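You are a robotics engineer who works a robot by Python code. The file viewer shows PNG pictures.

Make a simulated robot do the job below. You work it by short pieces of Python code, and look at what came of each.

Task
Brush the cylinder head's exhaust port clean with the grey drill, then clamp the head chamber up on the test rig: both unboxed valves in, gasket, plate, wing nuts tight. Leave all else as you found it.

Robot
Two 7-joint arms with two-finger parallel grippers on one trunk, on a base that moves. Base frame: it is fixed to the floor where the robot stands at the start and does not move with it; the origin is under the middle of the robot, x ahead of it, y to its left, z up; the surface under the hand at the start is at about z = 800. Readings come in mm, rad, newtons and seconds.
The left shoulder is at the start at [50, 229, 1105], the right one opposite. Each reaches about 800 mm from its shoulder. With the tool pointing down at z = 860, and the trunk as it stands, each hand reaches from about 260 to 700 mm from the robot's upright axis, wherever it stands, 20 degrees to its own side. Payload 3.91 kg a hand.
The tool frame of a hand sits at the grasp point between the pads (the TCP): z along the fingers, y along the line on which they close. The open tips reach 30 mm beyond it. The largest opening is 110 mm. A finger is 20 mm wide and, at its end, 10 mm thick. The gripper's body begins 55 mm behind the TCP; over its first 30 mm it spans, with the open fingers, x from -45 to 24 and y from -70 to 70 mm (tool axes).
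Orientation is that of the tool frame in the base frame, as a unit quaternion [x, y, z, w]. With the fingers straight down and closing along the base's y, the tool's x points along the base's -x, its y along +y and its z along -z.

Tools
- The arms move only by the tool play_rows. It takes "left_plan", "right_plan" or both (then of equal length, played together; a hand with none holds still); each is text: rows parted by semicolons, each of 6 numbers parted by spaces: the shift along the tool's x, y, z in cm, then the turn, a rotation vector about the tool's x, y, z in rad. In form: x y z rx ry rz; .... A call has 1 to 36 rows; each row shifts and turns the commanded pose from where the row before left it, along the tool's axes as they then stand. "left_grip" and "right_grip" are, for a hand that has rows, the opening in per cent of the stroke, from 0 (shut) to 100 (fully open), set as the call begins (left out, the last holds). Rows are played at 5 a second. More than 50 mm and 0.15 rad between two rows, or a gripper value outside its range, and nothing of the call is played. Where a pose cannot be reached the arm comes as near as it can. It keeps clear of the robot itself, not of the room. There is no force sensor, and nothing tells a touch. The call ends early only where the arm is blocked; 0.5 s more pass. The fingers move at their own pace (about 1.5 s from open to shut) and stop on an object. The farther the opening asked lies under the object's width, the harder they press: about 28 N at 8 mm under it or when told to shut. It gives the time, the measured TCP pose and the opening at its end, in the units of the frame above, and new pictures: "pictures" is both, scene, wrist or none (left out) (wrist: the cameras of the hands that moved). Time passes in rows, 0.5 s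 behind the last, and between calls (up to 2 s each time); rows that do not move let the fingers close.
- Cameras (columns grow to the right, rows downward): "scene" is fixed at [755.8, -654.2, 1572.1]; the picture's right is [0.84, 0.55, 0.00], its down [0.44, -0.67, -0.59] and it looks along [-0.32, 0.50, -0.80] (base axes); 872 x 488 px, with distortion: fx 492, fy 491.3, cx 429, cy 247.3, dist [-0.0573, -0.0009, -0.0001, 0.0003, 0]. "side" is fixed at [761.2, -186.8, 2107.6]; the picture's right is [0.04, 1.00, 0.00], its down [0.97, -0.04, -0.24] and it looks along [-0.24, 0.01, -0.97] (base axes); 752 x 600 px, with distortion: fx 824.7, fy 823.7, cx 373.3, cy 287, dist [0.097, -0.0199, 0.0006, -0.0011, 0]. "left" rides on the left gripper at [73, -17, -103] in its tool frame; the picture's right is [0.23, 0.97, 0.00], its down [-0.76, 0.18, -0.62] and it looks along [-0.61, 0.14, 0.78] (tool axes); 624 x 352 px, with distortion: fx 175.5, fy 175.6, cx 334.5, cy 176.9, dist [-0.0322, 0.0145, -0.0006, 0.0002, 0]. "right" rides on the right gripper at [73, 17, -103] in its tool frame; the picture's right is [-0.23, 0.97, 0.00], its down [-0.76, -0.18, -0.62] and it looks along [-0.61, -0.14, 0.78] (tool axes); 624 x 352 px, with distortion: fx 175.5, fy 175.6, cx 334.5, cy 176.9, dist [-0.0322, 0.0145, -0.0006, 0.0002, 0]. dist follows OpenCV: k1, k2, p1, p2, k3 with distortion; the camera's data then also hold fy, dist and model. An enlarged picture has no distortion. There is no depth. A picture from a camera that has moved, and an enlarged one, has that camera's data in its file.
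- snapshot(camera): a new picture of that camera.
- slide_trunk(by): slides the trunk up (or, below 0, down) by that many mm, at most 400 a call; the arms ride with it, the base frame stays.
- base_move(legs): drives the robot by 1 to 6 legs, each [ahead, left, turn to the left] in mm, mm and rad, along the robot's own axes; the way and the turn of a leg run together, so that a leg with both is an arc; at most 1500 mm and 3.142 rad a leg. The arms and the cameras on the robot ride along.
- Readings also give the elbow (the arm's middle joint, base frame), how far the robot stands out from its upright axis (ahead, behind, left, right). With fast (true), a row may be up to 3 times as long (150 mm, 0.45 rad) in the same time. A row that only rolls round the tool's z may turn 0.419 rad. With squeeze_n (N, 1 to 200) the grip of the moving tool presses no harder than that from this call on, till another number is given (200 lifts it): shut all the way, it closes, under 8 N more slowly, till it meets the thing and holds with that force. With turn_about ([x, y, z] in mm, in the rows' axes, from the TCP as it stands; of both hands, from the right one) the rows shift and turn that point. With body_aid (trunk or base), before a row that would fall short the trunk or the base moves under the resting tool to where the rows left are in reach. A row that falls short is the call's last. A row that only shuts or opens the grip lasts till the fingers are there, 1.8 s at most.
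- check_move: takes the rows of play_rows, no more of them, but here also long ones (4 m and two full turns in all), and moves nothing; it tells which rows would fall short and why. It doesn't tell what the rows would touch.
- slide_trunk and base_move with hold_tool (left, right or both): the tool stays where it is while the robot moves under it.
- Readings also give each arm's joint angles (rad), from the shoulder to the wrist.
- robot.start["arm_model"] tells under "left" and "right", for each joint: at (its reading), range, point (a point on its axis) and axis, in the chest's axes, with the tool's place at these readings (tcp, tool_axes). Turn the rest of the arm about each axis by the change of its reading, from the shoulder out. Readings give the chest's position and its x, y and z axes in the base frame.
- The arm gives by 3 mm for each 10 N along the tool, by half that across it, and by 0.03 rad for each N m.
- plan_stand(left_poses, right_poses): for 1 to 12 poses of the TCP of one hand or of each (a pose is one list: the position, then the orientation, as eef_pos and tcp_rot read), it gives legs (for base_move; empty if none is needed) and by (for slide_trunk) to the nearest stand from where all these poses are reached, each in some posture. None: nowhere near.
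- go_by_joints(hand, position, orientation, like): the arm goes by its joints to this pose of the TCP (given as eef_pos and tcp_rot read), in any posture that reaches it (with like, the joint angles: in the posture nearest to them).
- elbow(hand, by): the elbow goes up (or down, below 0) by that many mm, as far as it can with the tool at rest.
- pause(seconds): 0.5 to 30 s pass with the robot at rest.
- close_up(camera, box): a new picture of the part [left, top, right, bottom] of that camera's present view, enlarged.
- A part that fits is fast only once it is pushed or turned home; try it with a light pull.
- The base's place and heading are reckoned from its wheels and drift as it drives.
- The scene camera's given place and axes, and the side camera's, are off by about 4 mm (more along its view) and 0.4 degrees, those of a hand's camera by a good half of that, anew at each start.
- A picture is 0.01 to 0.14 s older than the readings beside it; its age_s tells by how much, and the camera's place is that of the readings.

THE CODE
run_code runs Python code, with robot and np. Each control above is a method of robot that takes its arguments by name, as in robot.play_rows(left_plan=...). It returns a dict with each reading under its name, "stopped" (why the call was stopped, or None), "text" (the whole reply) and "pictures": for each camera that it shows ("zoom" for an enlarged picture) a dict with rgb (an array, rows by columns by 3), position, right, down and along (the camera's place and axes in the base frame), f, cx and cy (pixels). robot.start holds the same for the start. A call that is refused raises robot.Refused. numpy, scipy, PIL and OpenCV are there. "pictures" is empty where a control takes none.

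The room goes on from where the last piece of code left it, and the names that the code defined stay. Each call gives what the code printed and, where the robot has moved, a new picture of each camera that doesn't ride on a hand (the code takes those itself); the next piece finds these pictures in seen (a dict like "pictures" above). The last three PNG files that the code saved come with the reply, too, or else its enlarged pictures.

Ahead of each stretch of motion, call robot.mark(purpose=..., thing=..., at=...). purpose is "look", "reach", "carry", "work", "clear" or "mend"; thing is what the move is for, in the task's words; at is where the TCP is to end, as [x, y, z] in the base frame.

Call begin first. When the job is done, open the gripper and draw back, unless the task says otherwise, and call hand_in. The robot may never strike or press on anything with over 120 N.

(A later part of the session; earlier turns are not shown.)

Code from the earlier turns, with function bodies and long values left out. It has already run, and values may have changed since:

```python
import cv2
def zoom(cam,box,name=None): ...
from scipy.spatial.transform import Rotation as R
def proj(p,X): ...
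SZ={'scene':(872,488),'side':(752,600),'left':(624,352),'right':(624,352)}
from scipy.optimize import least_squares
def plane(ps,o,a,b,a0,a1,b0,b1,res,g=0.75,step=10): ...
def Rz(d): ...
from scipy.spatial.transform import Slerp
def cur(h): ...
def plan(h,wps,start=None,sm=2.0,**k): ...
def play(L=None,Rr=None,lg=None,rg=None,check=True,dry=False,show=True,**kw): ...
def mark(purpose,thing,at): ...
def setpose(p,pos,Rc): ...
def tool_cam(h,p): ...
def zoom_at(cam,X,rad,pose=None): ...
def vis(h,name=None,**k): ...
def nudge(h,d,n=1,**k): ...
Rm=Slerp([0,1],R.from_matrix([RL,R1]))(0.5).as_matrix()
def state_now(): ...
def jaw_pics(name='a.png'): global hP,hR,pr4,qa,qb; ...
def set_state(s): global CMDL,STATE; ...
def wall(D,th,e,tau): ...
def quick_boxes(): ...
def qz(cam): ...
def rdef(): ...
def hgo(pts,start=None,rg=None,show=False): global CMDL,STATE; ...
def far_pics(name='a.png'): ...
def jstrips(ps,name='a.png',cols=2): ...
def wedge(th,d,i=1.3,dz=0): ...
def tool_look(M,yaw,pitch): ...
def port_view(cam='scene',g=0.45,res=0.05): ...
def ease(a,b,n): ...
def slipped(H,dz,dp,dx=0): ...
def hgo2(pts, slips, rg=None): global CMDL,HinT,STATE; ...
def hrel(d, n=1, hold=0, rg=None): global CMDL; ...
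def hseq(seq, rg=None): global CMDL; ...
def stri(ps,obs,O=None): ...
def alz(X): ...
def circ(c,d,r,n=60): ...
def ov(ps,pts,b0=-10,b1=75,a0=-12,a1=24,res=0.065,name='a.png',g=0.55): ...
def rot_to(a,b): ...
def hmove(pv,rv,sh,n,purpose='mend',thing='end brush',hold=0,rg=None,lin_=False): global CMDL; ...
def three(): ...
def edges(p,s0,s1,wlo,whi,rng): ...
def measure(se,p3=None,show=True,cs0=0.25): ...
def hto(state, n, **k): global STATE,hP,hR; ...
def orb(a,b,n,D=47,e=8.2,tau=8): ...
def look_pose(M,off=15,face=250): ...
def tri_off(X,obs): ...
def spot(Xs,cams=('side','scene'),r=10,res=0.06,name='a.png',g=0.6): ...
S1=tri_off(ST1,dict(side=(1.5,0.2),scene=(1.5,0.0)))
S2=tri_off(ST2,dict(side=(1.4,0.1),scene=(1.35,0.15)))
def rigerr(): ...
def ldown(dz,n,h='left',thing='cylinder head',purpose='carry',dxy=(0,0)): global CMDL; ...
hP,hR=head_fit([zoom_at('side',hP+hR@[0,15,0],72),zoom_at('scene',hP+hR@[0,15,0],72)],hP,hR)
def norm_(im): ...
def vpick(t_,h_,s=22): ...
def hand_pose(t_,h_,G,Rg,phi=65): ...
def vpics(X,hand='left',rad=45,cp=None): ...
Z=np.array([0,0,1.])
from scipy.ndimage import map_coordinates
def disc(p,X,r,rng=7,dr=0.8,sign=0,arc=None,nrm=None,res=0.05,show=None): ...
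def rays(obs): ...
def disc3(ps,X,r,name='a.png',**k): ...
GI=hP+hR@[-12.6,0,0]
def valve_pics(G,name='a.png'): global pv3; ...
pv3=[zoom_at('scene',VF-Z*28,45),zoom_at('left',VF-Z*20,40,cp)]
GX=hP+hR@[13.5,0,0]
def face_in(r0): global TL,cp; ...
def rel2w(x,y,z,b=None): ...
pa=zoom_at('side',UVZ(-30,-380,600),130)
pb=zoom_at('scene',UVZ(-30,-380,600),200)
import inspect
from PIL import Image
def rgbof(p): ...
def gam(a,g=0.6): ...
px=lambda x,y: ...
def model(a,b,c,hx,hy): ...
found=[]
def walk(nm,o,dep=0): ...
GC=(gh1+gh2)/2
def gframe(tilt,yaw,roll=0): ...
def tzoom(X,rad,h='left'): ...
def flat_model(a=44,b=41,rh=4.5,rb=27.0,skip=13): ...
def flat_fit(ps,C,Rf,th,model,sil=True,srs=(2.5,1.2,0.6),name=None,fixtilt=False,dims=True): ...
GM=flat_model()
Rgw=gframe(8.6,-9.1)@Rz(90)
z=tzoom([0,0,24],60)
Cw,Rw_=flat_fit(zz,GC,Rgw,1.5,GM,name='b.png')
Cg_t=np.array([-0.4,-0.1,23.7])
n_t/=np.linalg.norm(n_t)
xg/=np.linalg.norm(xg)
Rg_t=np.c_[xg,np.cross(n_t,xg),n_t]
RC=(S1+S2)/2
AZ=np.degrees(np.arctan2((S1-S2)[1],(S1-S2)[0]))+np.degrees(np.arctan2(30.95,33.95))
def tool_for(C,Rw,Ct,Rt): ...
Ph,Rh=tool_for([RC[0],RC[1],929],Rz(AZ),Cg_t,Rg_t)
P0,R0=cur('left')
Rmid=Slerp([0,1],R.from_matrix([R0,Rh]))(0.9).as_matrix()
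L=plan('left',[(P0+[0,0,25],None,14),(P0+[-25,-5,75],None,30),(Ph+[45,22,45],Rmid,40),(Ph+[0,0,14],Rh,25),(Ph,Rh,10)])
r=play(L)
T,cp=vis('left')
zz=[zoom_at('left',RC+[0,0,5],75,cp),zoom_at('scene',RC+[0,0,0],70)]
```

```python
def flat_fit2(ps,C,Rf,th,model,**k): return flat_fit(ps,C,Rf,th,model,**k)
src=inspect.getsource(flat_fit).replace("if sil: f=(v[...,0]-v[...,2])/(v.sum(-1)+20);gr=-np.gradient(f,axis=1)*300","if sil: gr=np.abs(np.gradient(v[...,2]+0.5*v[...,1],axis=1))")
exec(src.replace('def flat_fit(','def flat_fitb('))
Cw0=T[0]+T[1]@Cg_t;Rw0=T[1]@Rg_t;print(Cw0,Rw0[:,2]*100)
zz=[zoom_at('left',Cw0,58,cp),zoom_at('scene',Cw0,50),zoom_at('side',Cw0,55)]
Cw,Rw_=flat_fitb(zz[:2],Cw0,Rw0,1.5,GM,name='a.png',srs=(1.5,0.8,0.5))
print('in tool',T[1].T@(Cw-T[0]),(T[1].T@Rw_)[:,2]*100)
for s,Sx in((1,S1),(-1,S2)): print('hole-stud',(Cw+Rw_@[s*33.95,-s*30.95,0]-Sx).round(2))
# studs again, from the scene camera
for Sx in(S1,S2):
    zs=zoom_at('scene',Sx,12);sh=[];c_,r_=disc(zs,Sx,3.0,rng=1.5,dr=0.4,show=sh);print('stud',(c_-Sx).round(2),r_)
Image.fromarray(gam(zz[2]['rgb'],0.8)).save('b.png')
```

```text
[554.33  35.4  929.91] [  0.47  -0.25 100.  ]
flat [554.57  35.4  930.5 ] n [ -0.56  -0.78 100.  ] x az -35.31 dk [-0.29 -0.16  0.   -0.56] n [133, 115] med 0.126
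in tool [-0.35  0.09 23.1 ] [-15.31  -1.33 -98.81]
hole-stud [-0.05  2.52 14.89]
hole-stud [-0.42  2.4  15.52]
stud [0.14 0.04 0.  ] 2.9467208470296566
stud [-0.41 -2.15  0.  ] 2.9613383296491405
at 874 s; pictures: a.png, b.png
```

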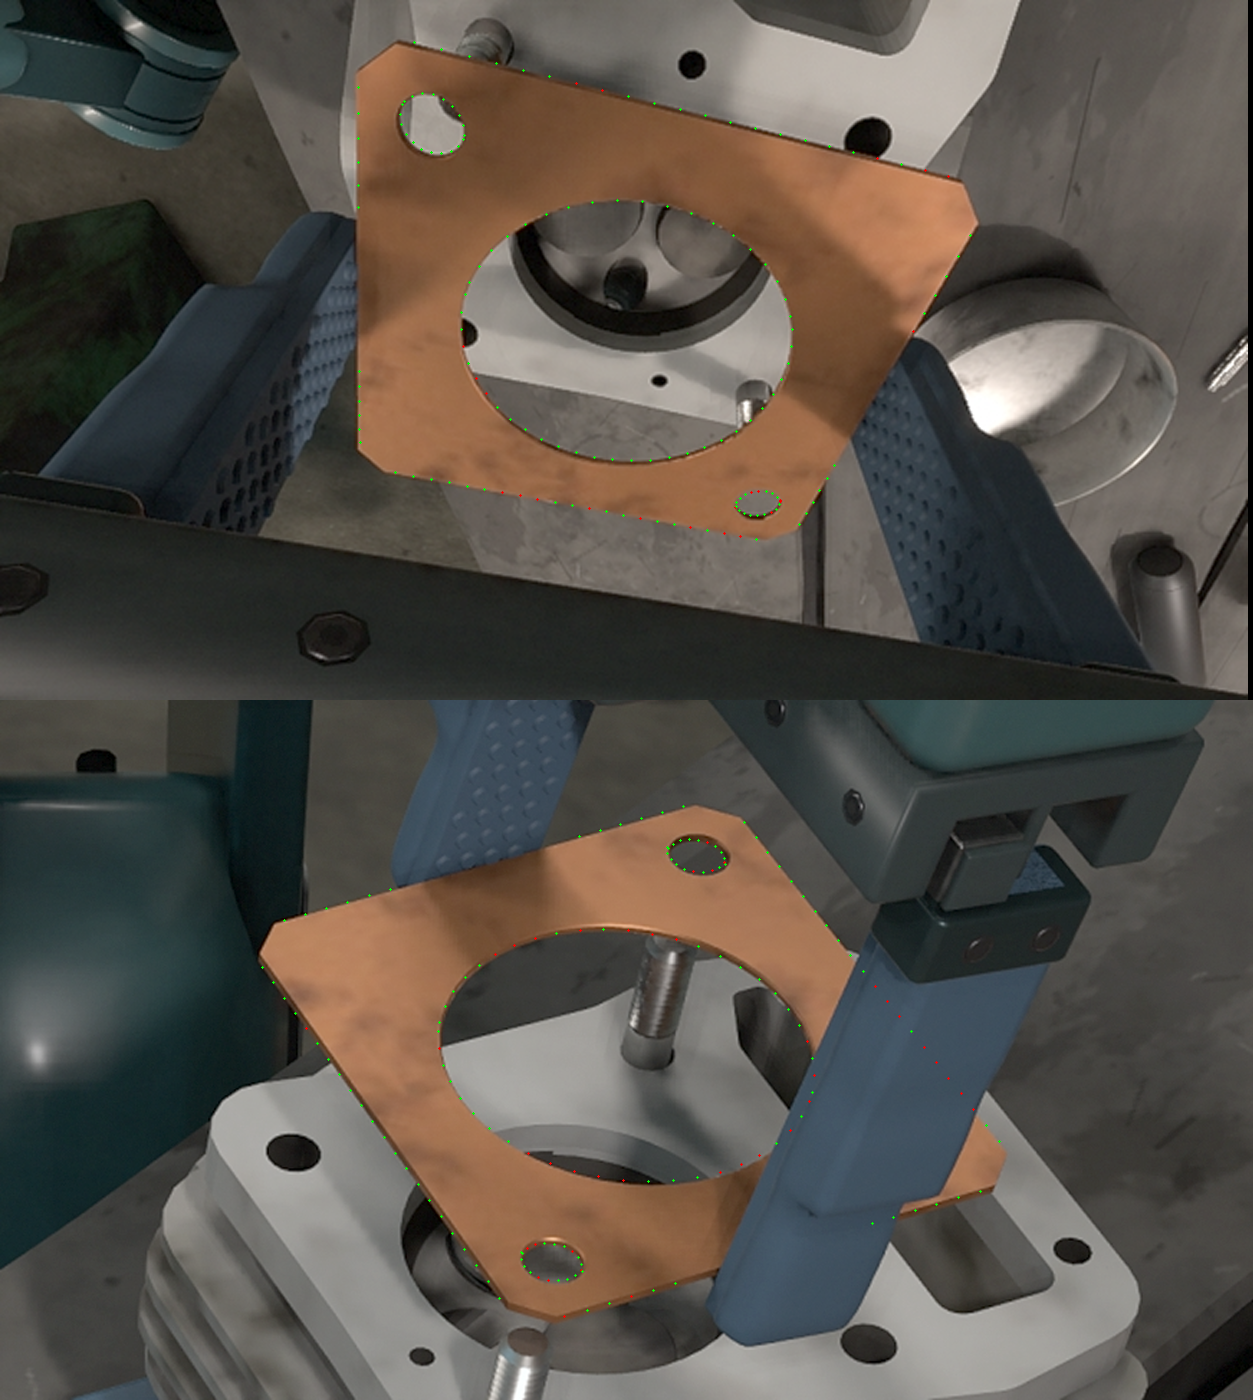

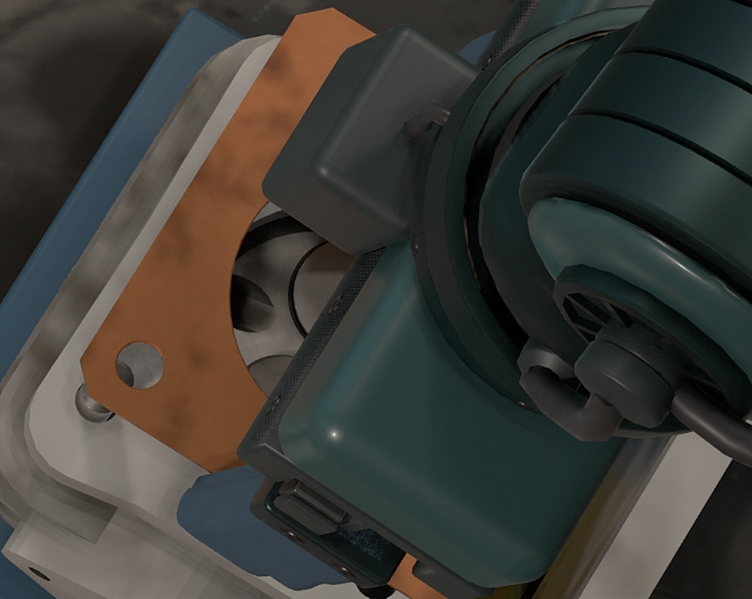

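```python
Cg_t=np.array([-0.35,0.05,23.2]);Rg_t=T[1].T@Rw_
def part_move(Cw,Rw_,Ct,Rt,C1,R1,v=4,sm=1.0):
    s=tool_for(Cw,Rw_,Ct,Rt);e=tool_for(C1,R1,Ct,Rt);return plan('left',[(e[0],e[1],v)],start=s,sm=sm),e[0]
L,e=part_move(Cw,Rw_,Cg_t,Rg_t,[RC[0],RC[1],919.8],Rz(AZ))
r=play(L,check=False,show=False);print(len(L),cur('left')[0])
def gmeas():
    global T,cp,Cw,Rw_
    T,cp=vis('left');Cw0=T[0]+T[1]@Cg_t;Rw0=T[1]@Rg_t
    zz=[zoom_at('left',Cw0,58,cp),zoom_at('scene',Cw0,50)]
    Cw,Rw_=flat_fitb(zz,Cw0,Rw0,1.5,GM,name='a.png',srs=(1.5,0.8,0.5))
    print('in tool',T[1].T@(Cw-T[0]),(T[1].T@Rw_)[:,2]*100)
    for s,Sx in((1,S1),(-1,S2)): print('hole-stud',(Cw+Rw_@[s*33.95,-s*30.95,0]-Sx).round(2))
    Image.fromarray(np.hstack([cv2.resize(gam(z['rgb'],0.8),(int(500*z['rgb'].shape[1]/z['rgb'].shape[0]),500),interpolation=cv2.INTER_CUBIC) for z in(zoom_at('side',S1,10),zoom_at('left',S2,10,cp))])).save('b.png')
gmeas()
```

```text
4 [557.05  37.68 941.5 ]
left inliers 29 of 35 med 0.14 dpos [1.24 0.93 0.85] drot mrad [2.16 0.64 3.25]
 tool by vision [557.41  35.89 942.65] reading [557.05  37.68 941.5 ] z [-10.21 -11.6  -98.8 ]
flat [554.87  32.73 919.62] n [  0.5   -0.25 100.  ] x az -35.61 dk [-0.08 -0.13 -0.04 -0.57] n [139, 129] med 0.101
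in tool [-0.46  0.14 23.38] [-15.28  -0.98 -98.82]
hole-stud [ 0.01 -0.2   4.14]
hole-stud [ 0.12 -0.22  4.51]
at 875 s; pictures: scene, side, a.png, b.png
```

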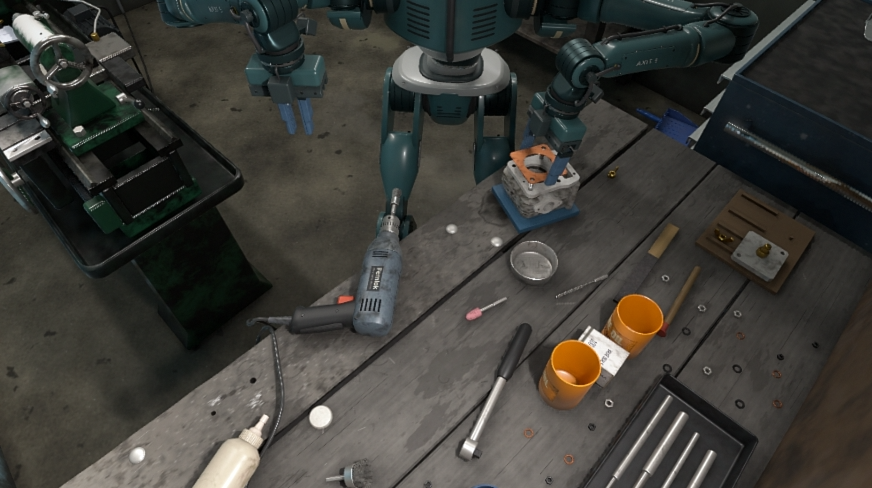

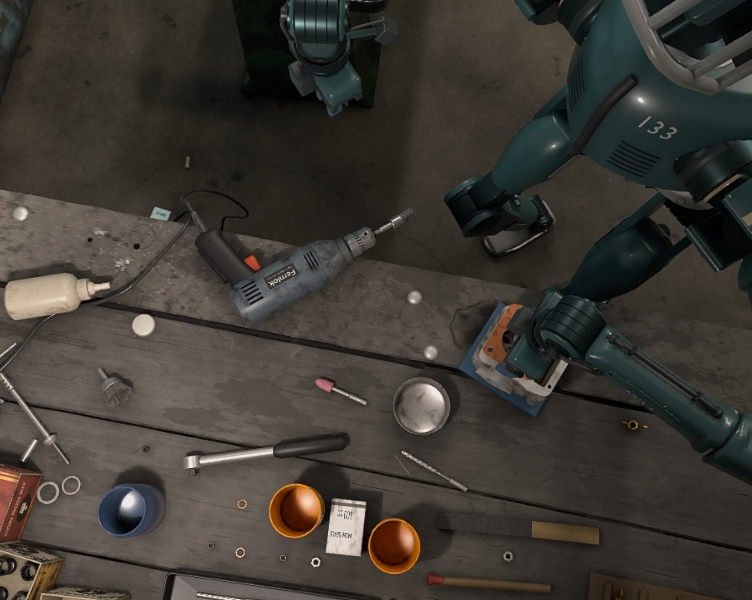

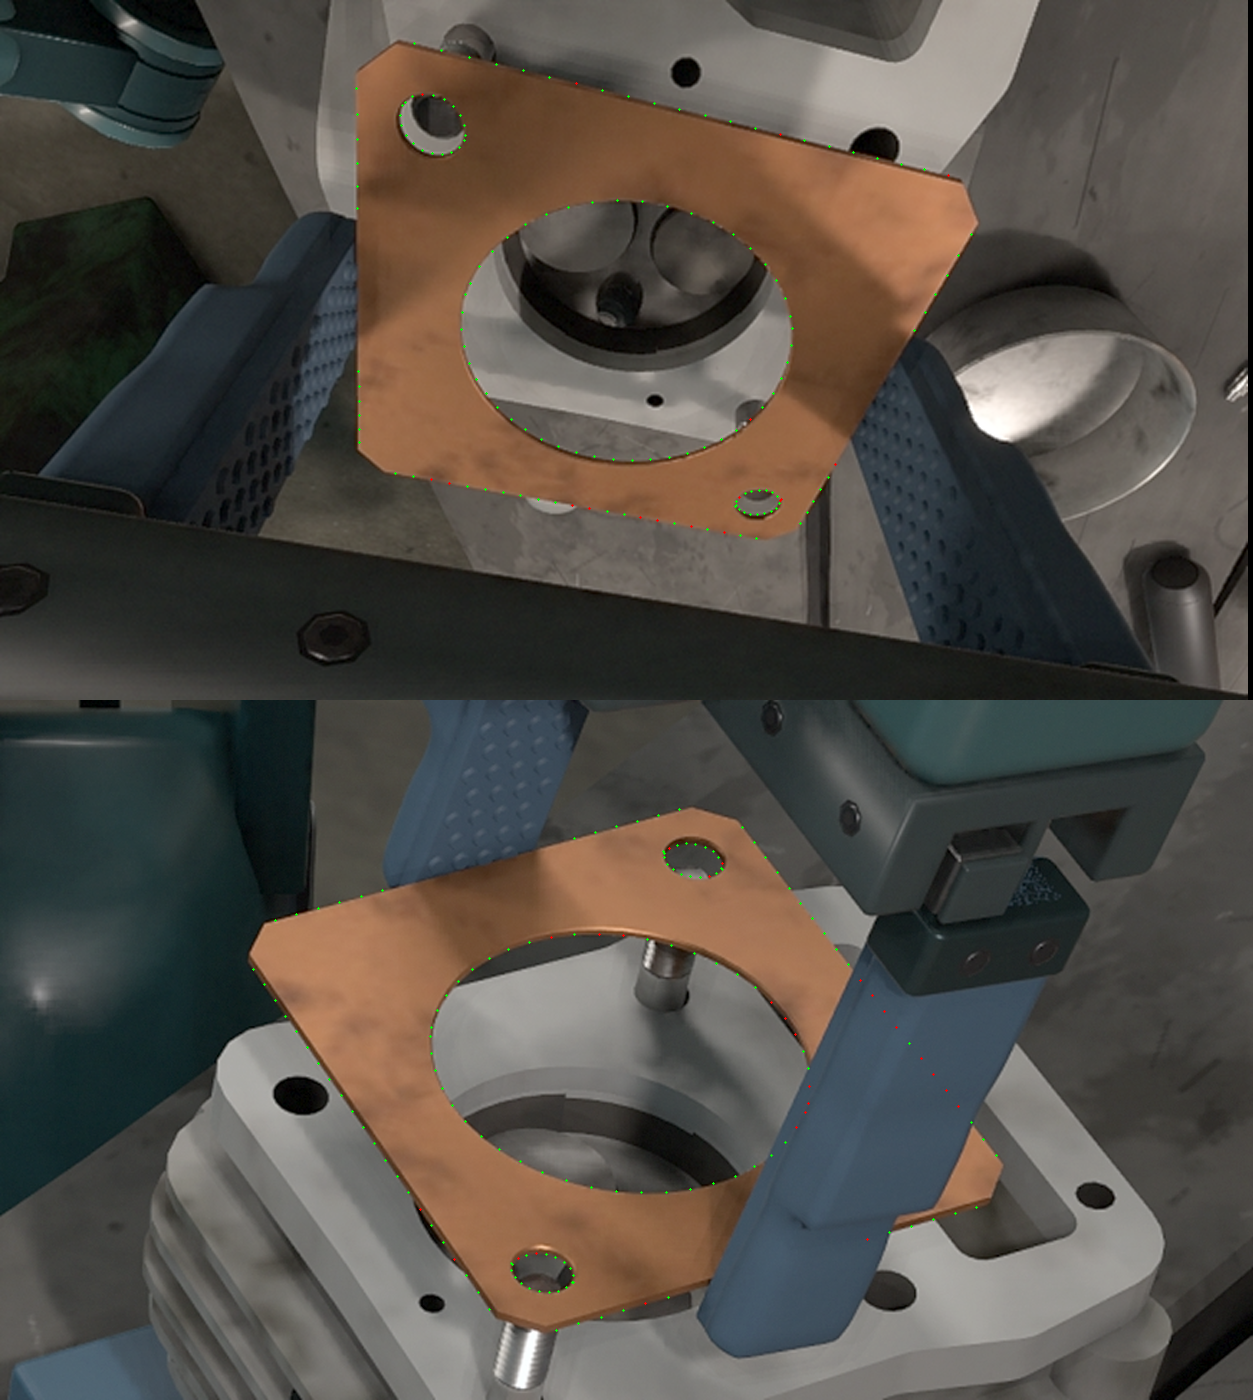

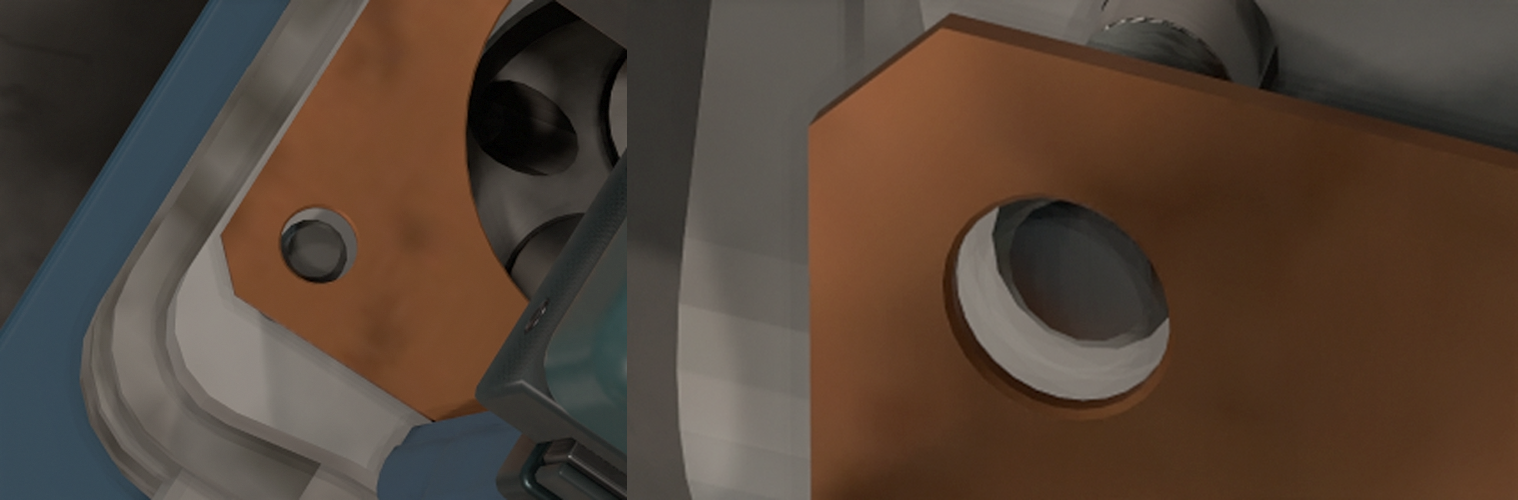

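```python
r=nudge('left',[0,0.1,-17.5],5,show=False);print(cur('left')[0],r['left_gripper_width'])
gmeas()
```

```text
[557.    36.08 925.5 ] 87.6
left inliers 19 of 24 med 0.11 dpos [ 0.29 -0.08  1.76] drot mrad [4.1  0.52 5.39]
 tool by vision [557.23  35.15 926.09] reading [557.    36.08 925.5 ] z [ -9.79 -11.58 -98.84]
flat [555.11  32.24 903.77] n [  0.35  -0.85 100.  ] x az -35.46 dk [-0.35 -0.7   0.04 -0.62] n [126, 110] med 0.152
in tool [-0.19  0.25 22.6 ] [-15.59  -0.44 -98.78]
hole-stud [  0.37  -0.67 -11.96]
hole-stud [  0.25  -0.73 -11.08]
at 876 s; pictures: scene, side, a.png, b.png
```

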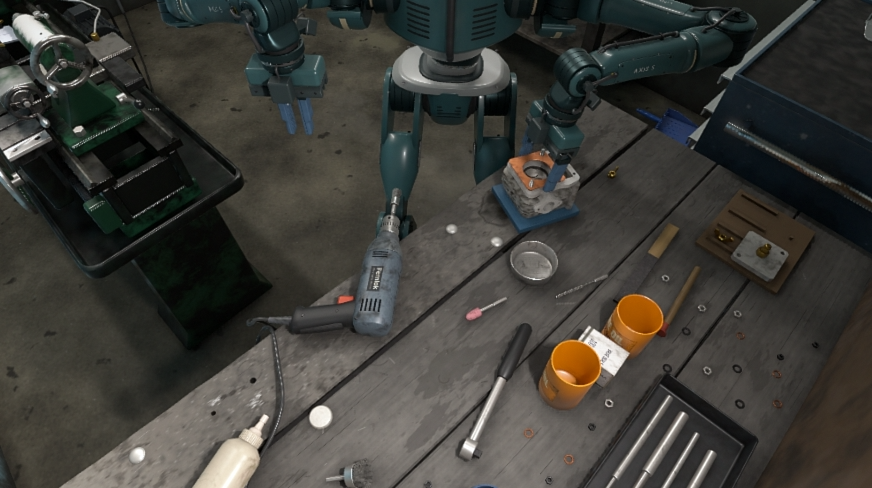

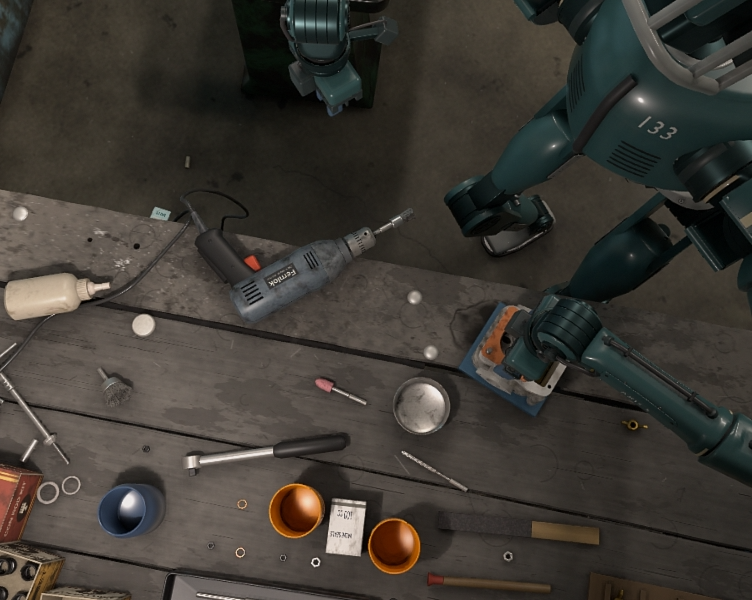

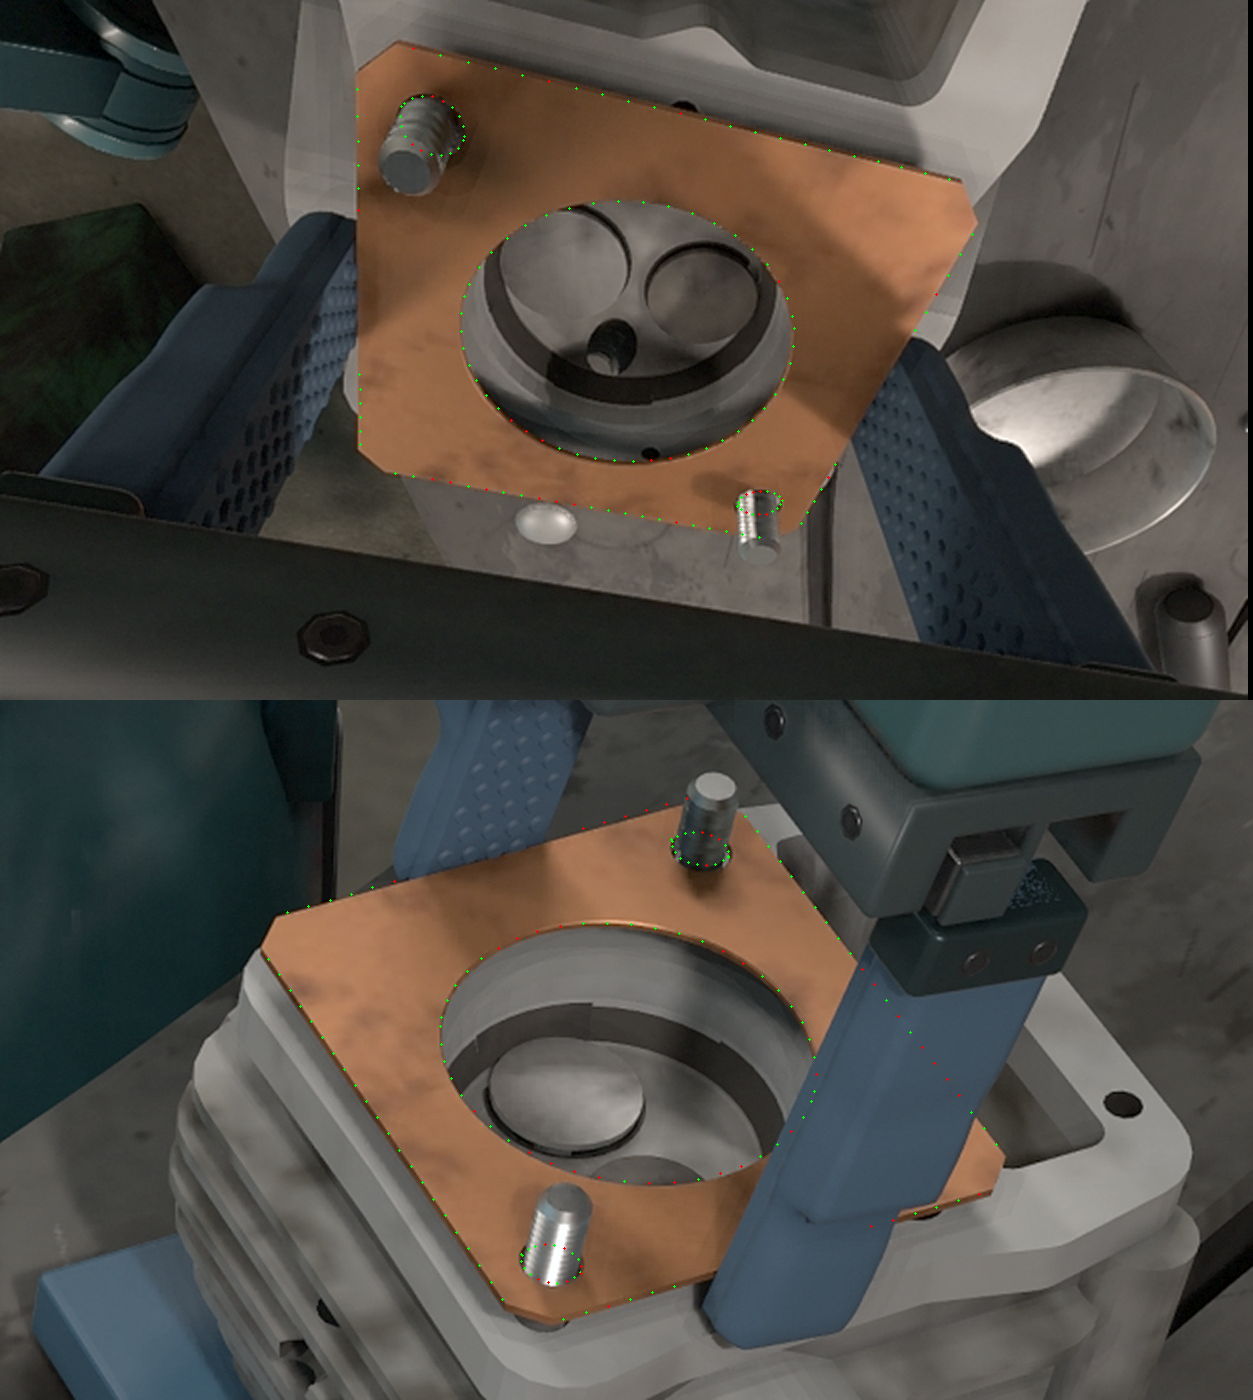

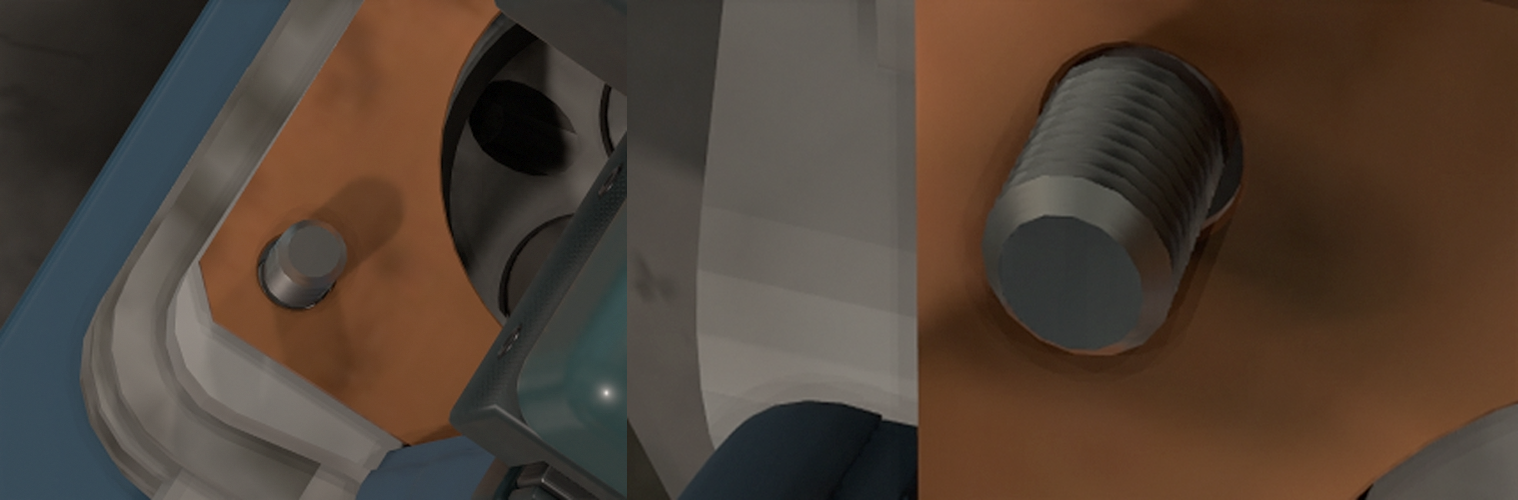

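```python
mark('clear','gasket',cur('left')[0])
r=play([np.zeros(6)],lg=97,check=False,show=False);print(r['left_gripper_width'])
T,cp=vis('left')
Cw0=np.array([RC[0],RC[1],894.0]);zz=[zoom_at('left',Cw0,58,cp),zoom_at('scene',Cw0,50)]
Cw,Rw_=flat_fitb(zz,Cw0,Rz(AZ),1.5,GM,name='a.png',srs=(1.5,0.8,0.5))
zv=[zoom_at('left',hP-[0,0,10],24,cp),zoom_at('scene',hP-[0,0,10],22)]
Image.fromarray(np.vstack([cv2.resize(gam(z['rgb'],0.65),(1248,700),interpolation=cv2.INTER_CUBIC) for z in zv])).save('b.png')
```

```text
96.5
left inliers 22 of 26 med 0.11 dpos [ 0.17 -0.58  1.11] drot mrad [ 3.   -0.71  4.55]
 tool by vision [556.8   35.68 926.03] reading [556.68  36.57 925.3 ] z [ -9.26 -11.94 -98.85]
flat [554.56  32.37 894.54] n [  0.31  -0.45 100.  ] x az -35.55 dk [-0.05 -0.32  0.08 -0.47] n [131, 122] med 0.133
at 877 s; pictures: scene, side, a.png, b.png
```

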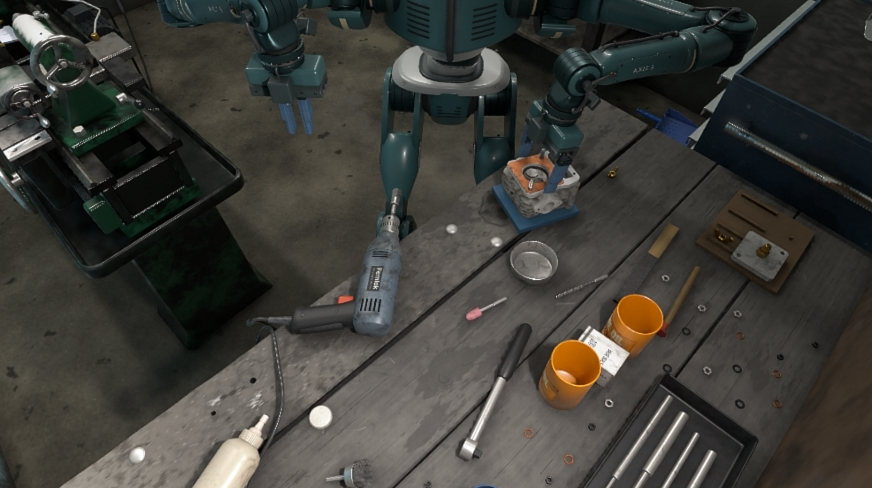

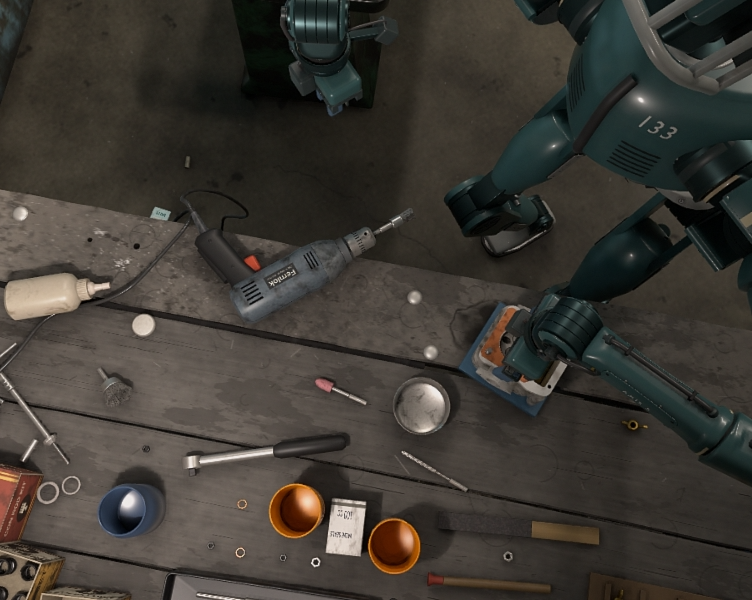

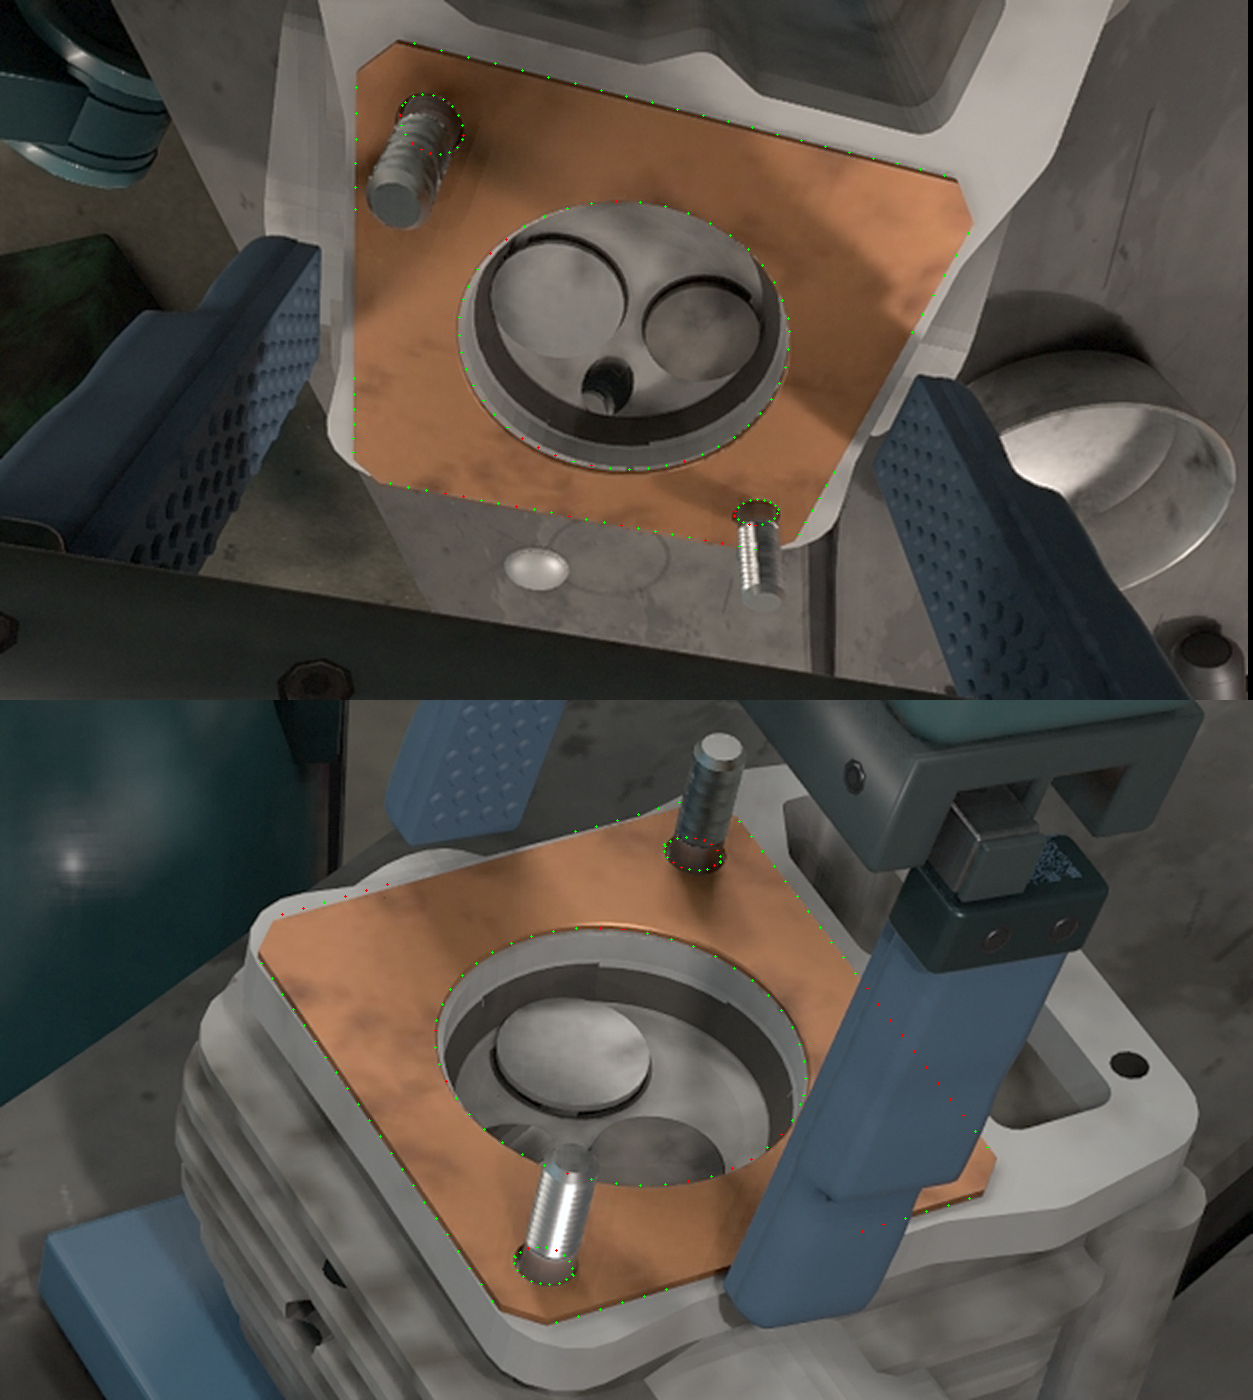

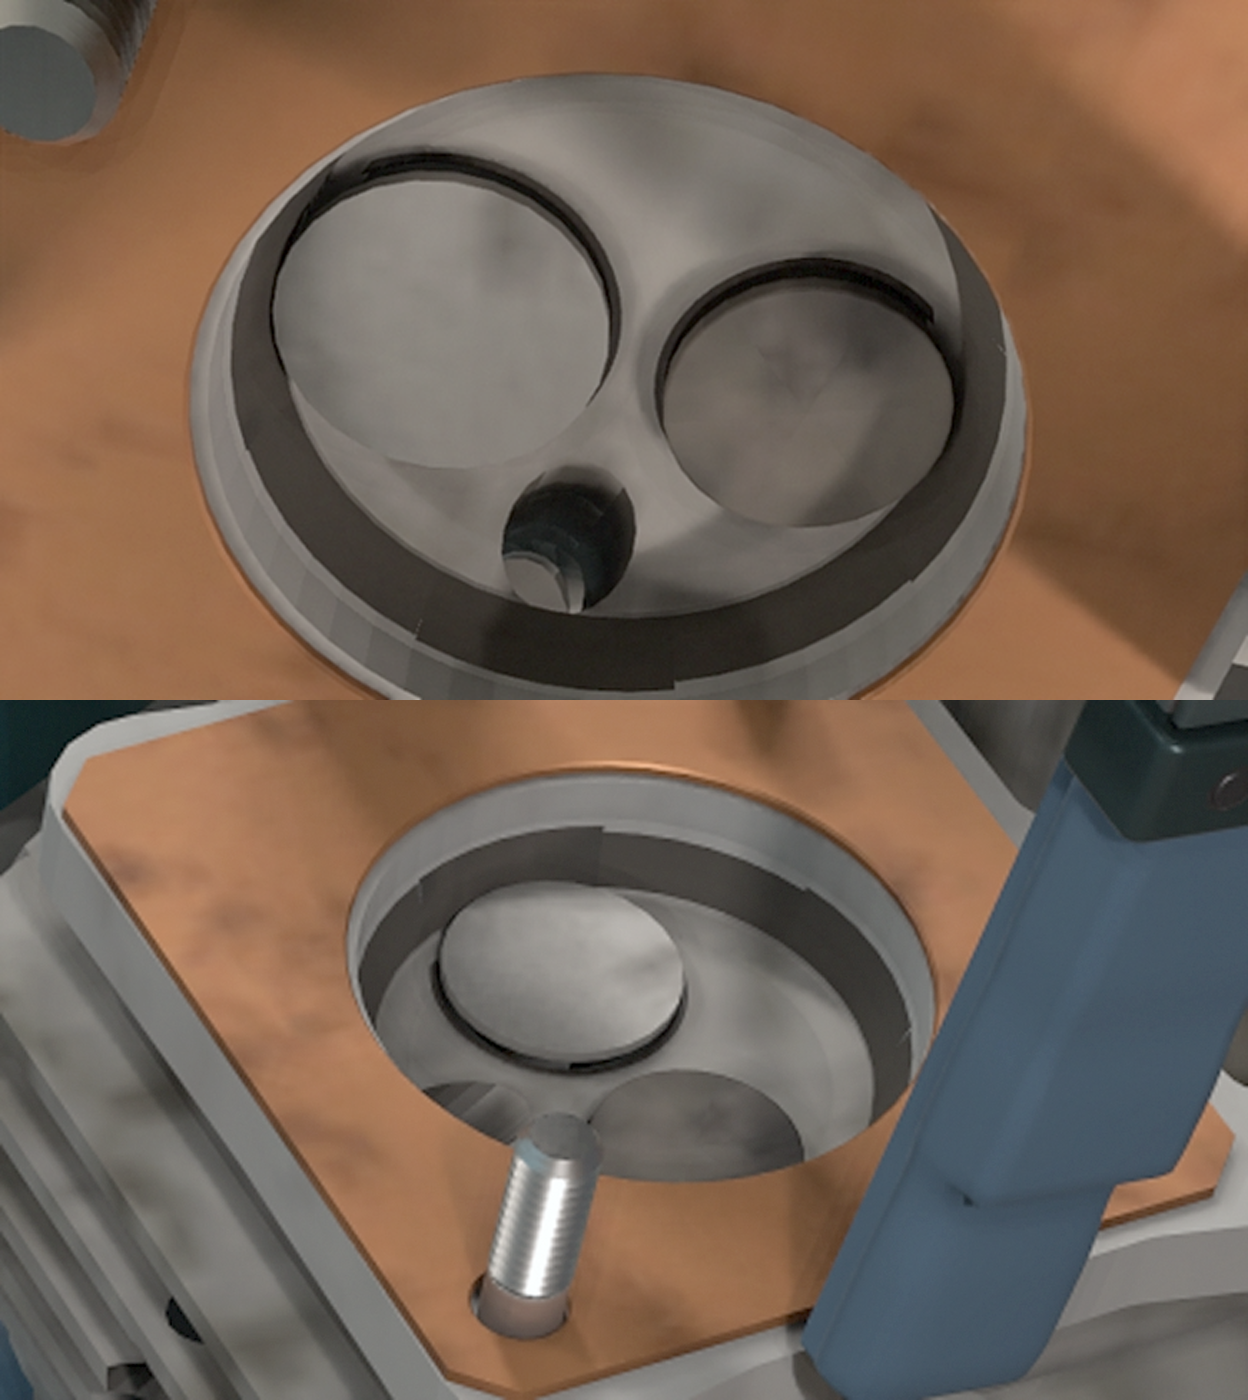

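```python
zv=[zoom_at('left',hP-[0,0,10],22,cp),zoom_at('scene',hP-[0,0,10],22),zoom_at('side',hP-[0,0,10],26)]
Rh_=Rz(-35.48)
im=[plane([z],hP-[0,0,9],Rh_[:,1],Rh_[:,0],-28,28,-30,30,0.1,g=0.6,step=5) for z in zv];Image.fromarray(np.hstack(im)).save('a.png')
names=[k for k in globals() if k.lower().startswith(('seat','v1','v2','vi','ve','sin','sex','gin','gex'))];print(names)
import linecache
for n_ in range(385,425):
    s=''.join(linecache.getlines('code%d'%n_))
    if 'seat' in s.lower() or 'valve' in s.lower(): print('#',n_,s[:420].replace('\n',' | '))
```

```text
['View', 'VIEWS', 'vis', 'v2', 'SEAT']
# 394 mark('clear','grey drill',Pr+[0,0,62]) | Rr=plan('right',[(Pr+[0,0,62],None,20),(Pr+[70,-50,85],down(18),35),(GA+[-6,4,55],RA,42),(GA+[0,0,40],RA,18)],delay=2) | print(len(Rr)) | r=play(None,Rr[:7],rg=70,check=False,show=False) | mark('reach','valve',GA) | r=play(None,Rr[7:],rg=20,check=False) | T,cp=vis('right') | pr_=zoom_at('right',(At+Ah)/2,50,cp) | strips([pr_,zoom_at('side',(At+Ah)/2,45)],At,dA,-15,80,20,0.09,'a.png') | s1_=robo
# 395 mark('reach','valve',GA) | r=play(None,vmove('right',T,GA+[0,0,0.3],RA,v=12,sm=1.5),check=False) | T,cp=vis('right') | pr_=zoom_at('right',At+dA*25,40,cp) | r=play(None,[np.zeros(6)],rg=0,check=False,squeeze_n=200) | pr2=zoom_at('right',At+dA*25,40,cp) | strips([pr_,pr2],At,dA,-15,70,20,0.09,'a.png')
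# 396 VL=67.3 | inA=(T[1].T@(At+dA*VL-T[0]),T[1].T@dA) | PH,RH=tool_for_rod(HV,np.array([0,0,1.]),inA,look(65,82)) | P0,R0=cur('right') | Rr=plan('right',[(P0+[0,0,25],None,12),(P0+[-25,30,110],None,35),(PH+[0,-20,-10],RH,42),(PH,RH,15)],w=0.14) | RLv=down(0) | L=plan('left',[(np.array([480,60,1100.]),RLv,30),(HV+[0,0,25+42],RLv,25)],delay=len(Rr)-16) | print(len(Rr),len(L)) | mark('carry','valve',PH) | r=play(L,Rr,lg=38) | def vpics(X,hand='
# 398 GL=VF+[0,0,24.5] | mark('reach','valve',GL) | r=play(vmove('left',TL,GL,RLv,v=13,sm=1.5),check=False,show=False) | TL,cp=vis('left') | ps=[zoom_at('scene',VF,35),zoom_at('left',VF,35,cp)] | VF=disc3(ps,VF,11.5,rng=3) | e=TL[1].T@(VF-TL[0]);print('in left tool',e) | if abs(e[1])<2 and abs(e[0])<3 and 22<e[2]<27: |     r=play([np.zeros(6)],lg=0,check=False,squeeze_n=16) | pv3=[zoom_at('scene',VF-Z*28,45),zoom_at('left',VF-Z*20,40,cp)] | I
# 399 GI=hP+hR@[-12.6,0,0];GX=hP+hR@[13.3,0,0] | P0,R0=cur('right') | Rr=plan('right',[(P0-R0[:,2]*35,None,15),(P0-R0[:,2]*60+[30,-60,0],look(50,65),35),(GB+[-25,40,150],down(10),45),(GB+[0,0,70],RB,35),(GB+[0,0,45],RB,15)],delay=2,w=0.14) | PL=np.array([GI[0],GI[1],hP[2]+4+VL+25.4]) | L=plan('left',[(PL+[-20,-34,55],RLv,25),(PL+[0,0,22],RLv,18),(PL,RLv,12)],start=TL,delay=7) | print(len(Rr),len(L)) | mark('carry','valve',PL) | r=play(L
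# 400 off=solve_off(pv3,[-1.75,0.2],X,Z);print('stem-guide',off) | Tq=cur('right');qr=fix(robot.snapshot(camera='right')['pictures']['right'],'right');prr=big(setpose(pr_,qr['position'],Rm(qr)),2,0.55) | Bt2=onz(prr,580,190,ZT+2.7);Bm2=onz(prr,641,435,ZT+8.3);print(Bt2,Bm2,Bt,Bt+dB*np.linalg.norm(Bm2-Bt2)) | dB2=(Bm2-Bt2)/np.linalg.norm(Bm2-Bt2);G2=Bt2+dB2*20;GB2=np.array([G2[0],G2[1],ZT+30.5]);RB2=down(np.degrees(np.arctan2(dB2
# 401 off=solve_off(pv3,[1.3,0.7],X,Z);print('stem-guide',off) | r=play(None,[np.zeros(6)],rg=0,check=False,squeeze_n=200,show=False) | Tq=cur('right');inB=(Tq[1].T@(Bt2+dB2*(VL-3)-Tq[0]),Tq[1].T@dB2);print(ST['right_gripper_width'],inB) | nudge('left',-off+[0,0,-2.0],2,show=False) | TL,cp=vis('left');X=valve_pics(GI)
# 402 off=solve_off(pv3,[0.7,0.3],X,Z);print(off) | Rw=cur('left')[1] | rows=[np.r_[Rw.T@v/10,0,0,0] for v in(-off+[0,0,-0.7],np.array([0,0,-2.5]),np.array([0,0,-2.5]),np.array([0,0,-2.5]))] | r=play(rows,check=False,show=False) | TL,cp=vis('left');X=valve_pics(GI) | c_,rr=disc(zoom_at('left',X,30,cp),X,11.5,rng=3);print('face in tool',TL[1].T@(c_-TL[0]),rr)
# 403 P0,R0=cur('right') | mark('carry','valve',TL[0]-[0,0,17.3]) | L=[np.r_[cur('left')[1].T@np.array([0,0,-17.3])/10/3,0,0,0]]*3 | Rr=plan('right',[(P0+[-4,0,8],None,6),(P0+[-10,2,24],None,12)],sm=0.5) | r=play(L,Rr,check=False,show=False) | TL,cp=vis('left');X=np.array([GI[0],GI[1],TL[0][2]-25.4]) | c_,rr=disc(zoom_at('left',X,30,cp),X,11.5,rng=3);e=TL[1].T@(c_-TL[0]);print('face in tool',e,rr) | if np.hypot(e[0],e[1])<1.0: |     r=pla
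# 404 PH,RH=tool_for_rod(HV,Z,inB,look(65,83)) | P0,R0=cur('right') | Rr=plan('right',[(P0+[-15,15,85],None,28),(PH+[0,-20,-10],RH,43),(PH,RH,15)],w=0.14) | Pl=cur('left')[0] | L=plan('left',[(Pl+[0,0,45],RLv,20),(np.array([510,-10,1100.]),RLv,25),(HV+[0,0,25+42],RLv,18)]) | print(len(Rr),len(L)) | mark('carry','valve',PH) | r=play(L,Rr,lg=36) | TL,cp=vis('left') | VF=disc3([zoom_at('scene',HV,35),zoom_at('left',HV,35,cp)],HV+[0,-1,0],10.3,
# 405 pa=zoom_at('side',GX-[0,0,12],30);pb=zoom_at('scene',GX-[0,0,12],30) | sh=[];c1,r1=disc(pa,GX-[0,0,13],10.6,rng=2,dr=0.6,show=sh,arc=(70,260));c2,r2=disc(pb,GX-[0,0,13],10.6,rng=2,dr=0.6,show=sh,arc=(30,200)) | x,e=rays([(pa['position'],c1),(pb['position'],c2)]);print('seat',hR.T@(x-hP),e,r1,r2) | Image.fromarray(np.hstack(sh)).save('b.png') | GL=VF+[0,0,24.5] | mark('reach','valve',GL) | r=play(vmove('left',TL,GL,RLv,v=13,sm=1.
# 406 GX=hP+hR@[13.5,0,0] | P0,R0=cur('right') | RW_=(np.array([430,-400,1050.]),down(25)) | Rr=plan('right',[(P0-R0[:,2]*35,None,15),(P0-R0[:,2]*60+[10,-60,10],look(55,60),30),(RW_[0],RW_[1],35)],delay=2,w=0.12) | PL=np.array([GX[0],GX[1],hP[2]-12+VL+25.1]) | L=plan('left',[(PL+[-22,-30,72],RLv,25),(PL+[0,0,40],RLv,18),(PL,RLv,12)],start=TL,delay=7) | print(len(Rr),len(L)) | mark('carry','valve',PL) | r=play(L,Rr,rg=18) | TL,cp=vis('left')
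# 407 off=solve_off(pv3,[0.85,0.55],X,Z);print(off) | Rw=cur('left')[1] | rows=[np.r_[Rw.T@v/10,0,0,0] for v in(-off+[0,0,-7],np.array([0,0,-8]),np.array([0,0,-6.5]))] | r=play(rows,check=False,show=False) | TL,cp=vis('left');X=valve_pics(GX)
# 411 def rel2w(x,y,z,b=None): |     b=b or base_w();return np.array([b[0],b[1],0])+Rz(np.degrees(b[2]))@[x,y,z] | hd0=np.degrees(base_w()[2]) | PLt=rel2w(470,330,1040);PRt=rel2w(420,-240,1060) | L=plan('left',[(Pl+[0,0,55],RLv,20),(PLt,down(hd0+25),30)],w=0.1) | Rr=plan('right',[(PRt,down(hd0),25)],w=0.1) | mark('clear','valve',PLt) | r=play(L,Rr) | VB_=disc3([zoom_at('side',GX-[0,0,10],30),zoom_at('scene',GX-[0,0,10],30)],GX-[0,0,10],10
at 877 s; pictures: a.png
```

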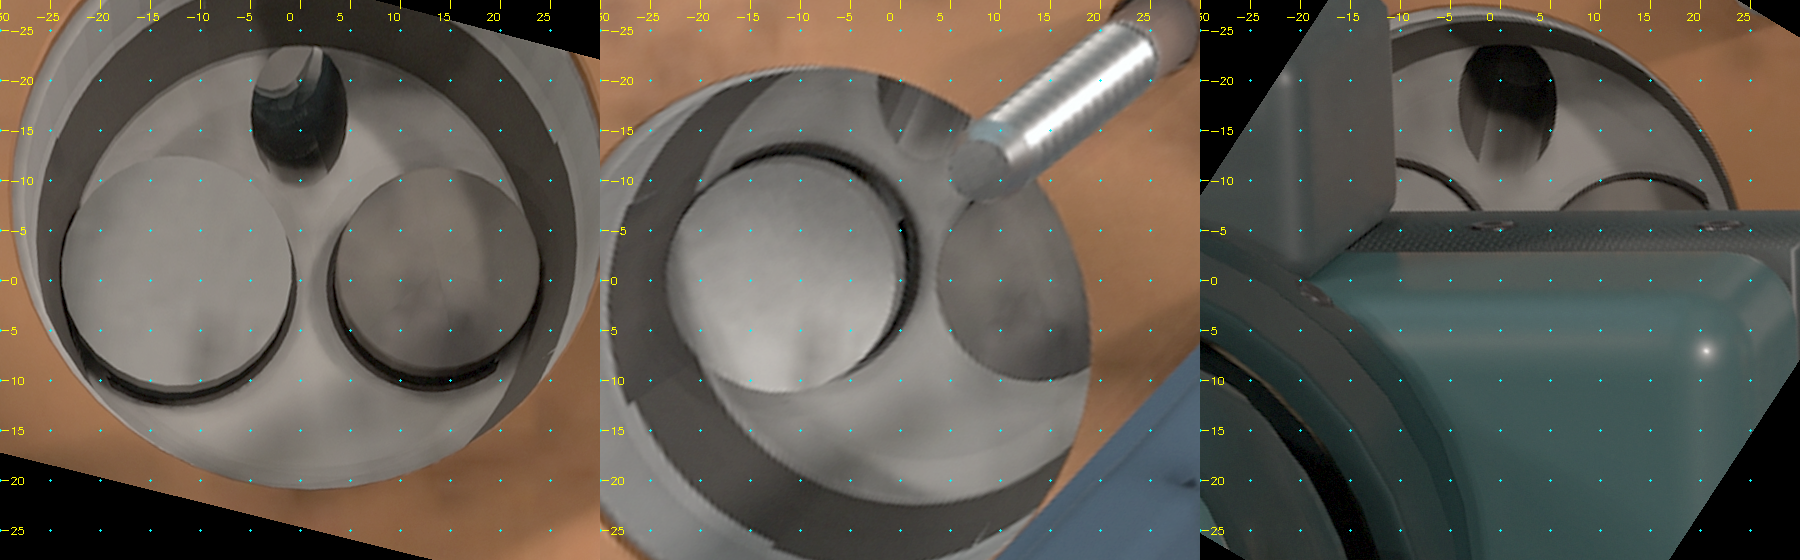

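```python
for G_,r_ in((GI,11.5),(GX,10.2)):
    x=disc3(zv[:2],G_-[0,0,8.5],r_,name=None,rng=2,dr=0.4,**({} if r_>11 else dict(arc=(90,230))));print(hR.T@(x-hP))
out=[]
for p in pv3: out.append(cv2.resize(gam(p['rgb'],0.7),(int(p['rgb'].shape[1]*450/p['rgb'].shape[0]),450)))
Image.fromarray(np.hstack(out)).save('b.png')
out=[cv2.resize(gam(p['rgb'],0.7),(int(p['rgb'].shape[1]*500/p['rgb'].shape[0]),500)) for p in(pa,pb) if isinstance(p,dict)]
Image.fromarray(np.hstack(out)).save('c.png')
cand=[(nm,p) for nm,p in found if nm in('pr_','pr2','prr')]
Image.fromarray(np.vstack([cv2.resize(gam(p['rgb'],0.7),(1248,700)) for nm,p in cand[:2]])).save('a.png')
```

```text
disc [545.04  39.43 883.66] resid [0.35, 0.35] radii [np.float64(11.46), np.float64(11.44)]
[-12.16  -0.55  -8.8 ]
disc [566.21  25.13 883.04] resid [0.15, 0.15] radii [np.float64(10.67), np.float64(10.34)]
[13.37  0.1  -9.41]
at 877 s; pictures: b.png, c.png, a.png
```

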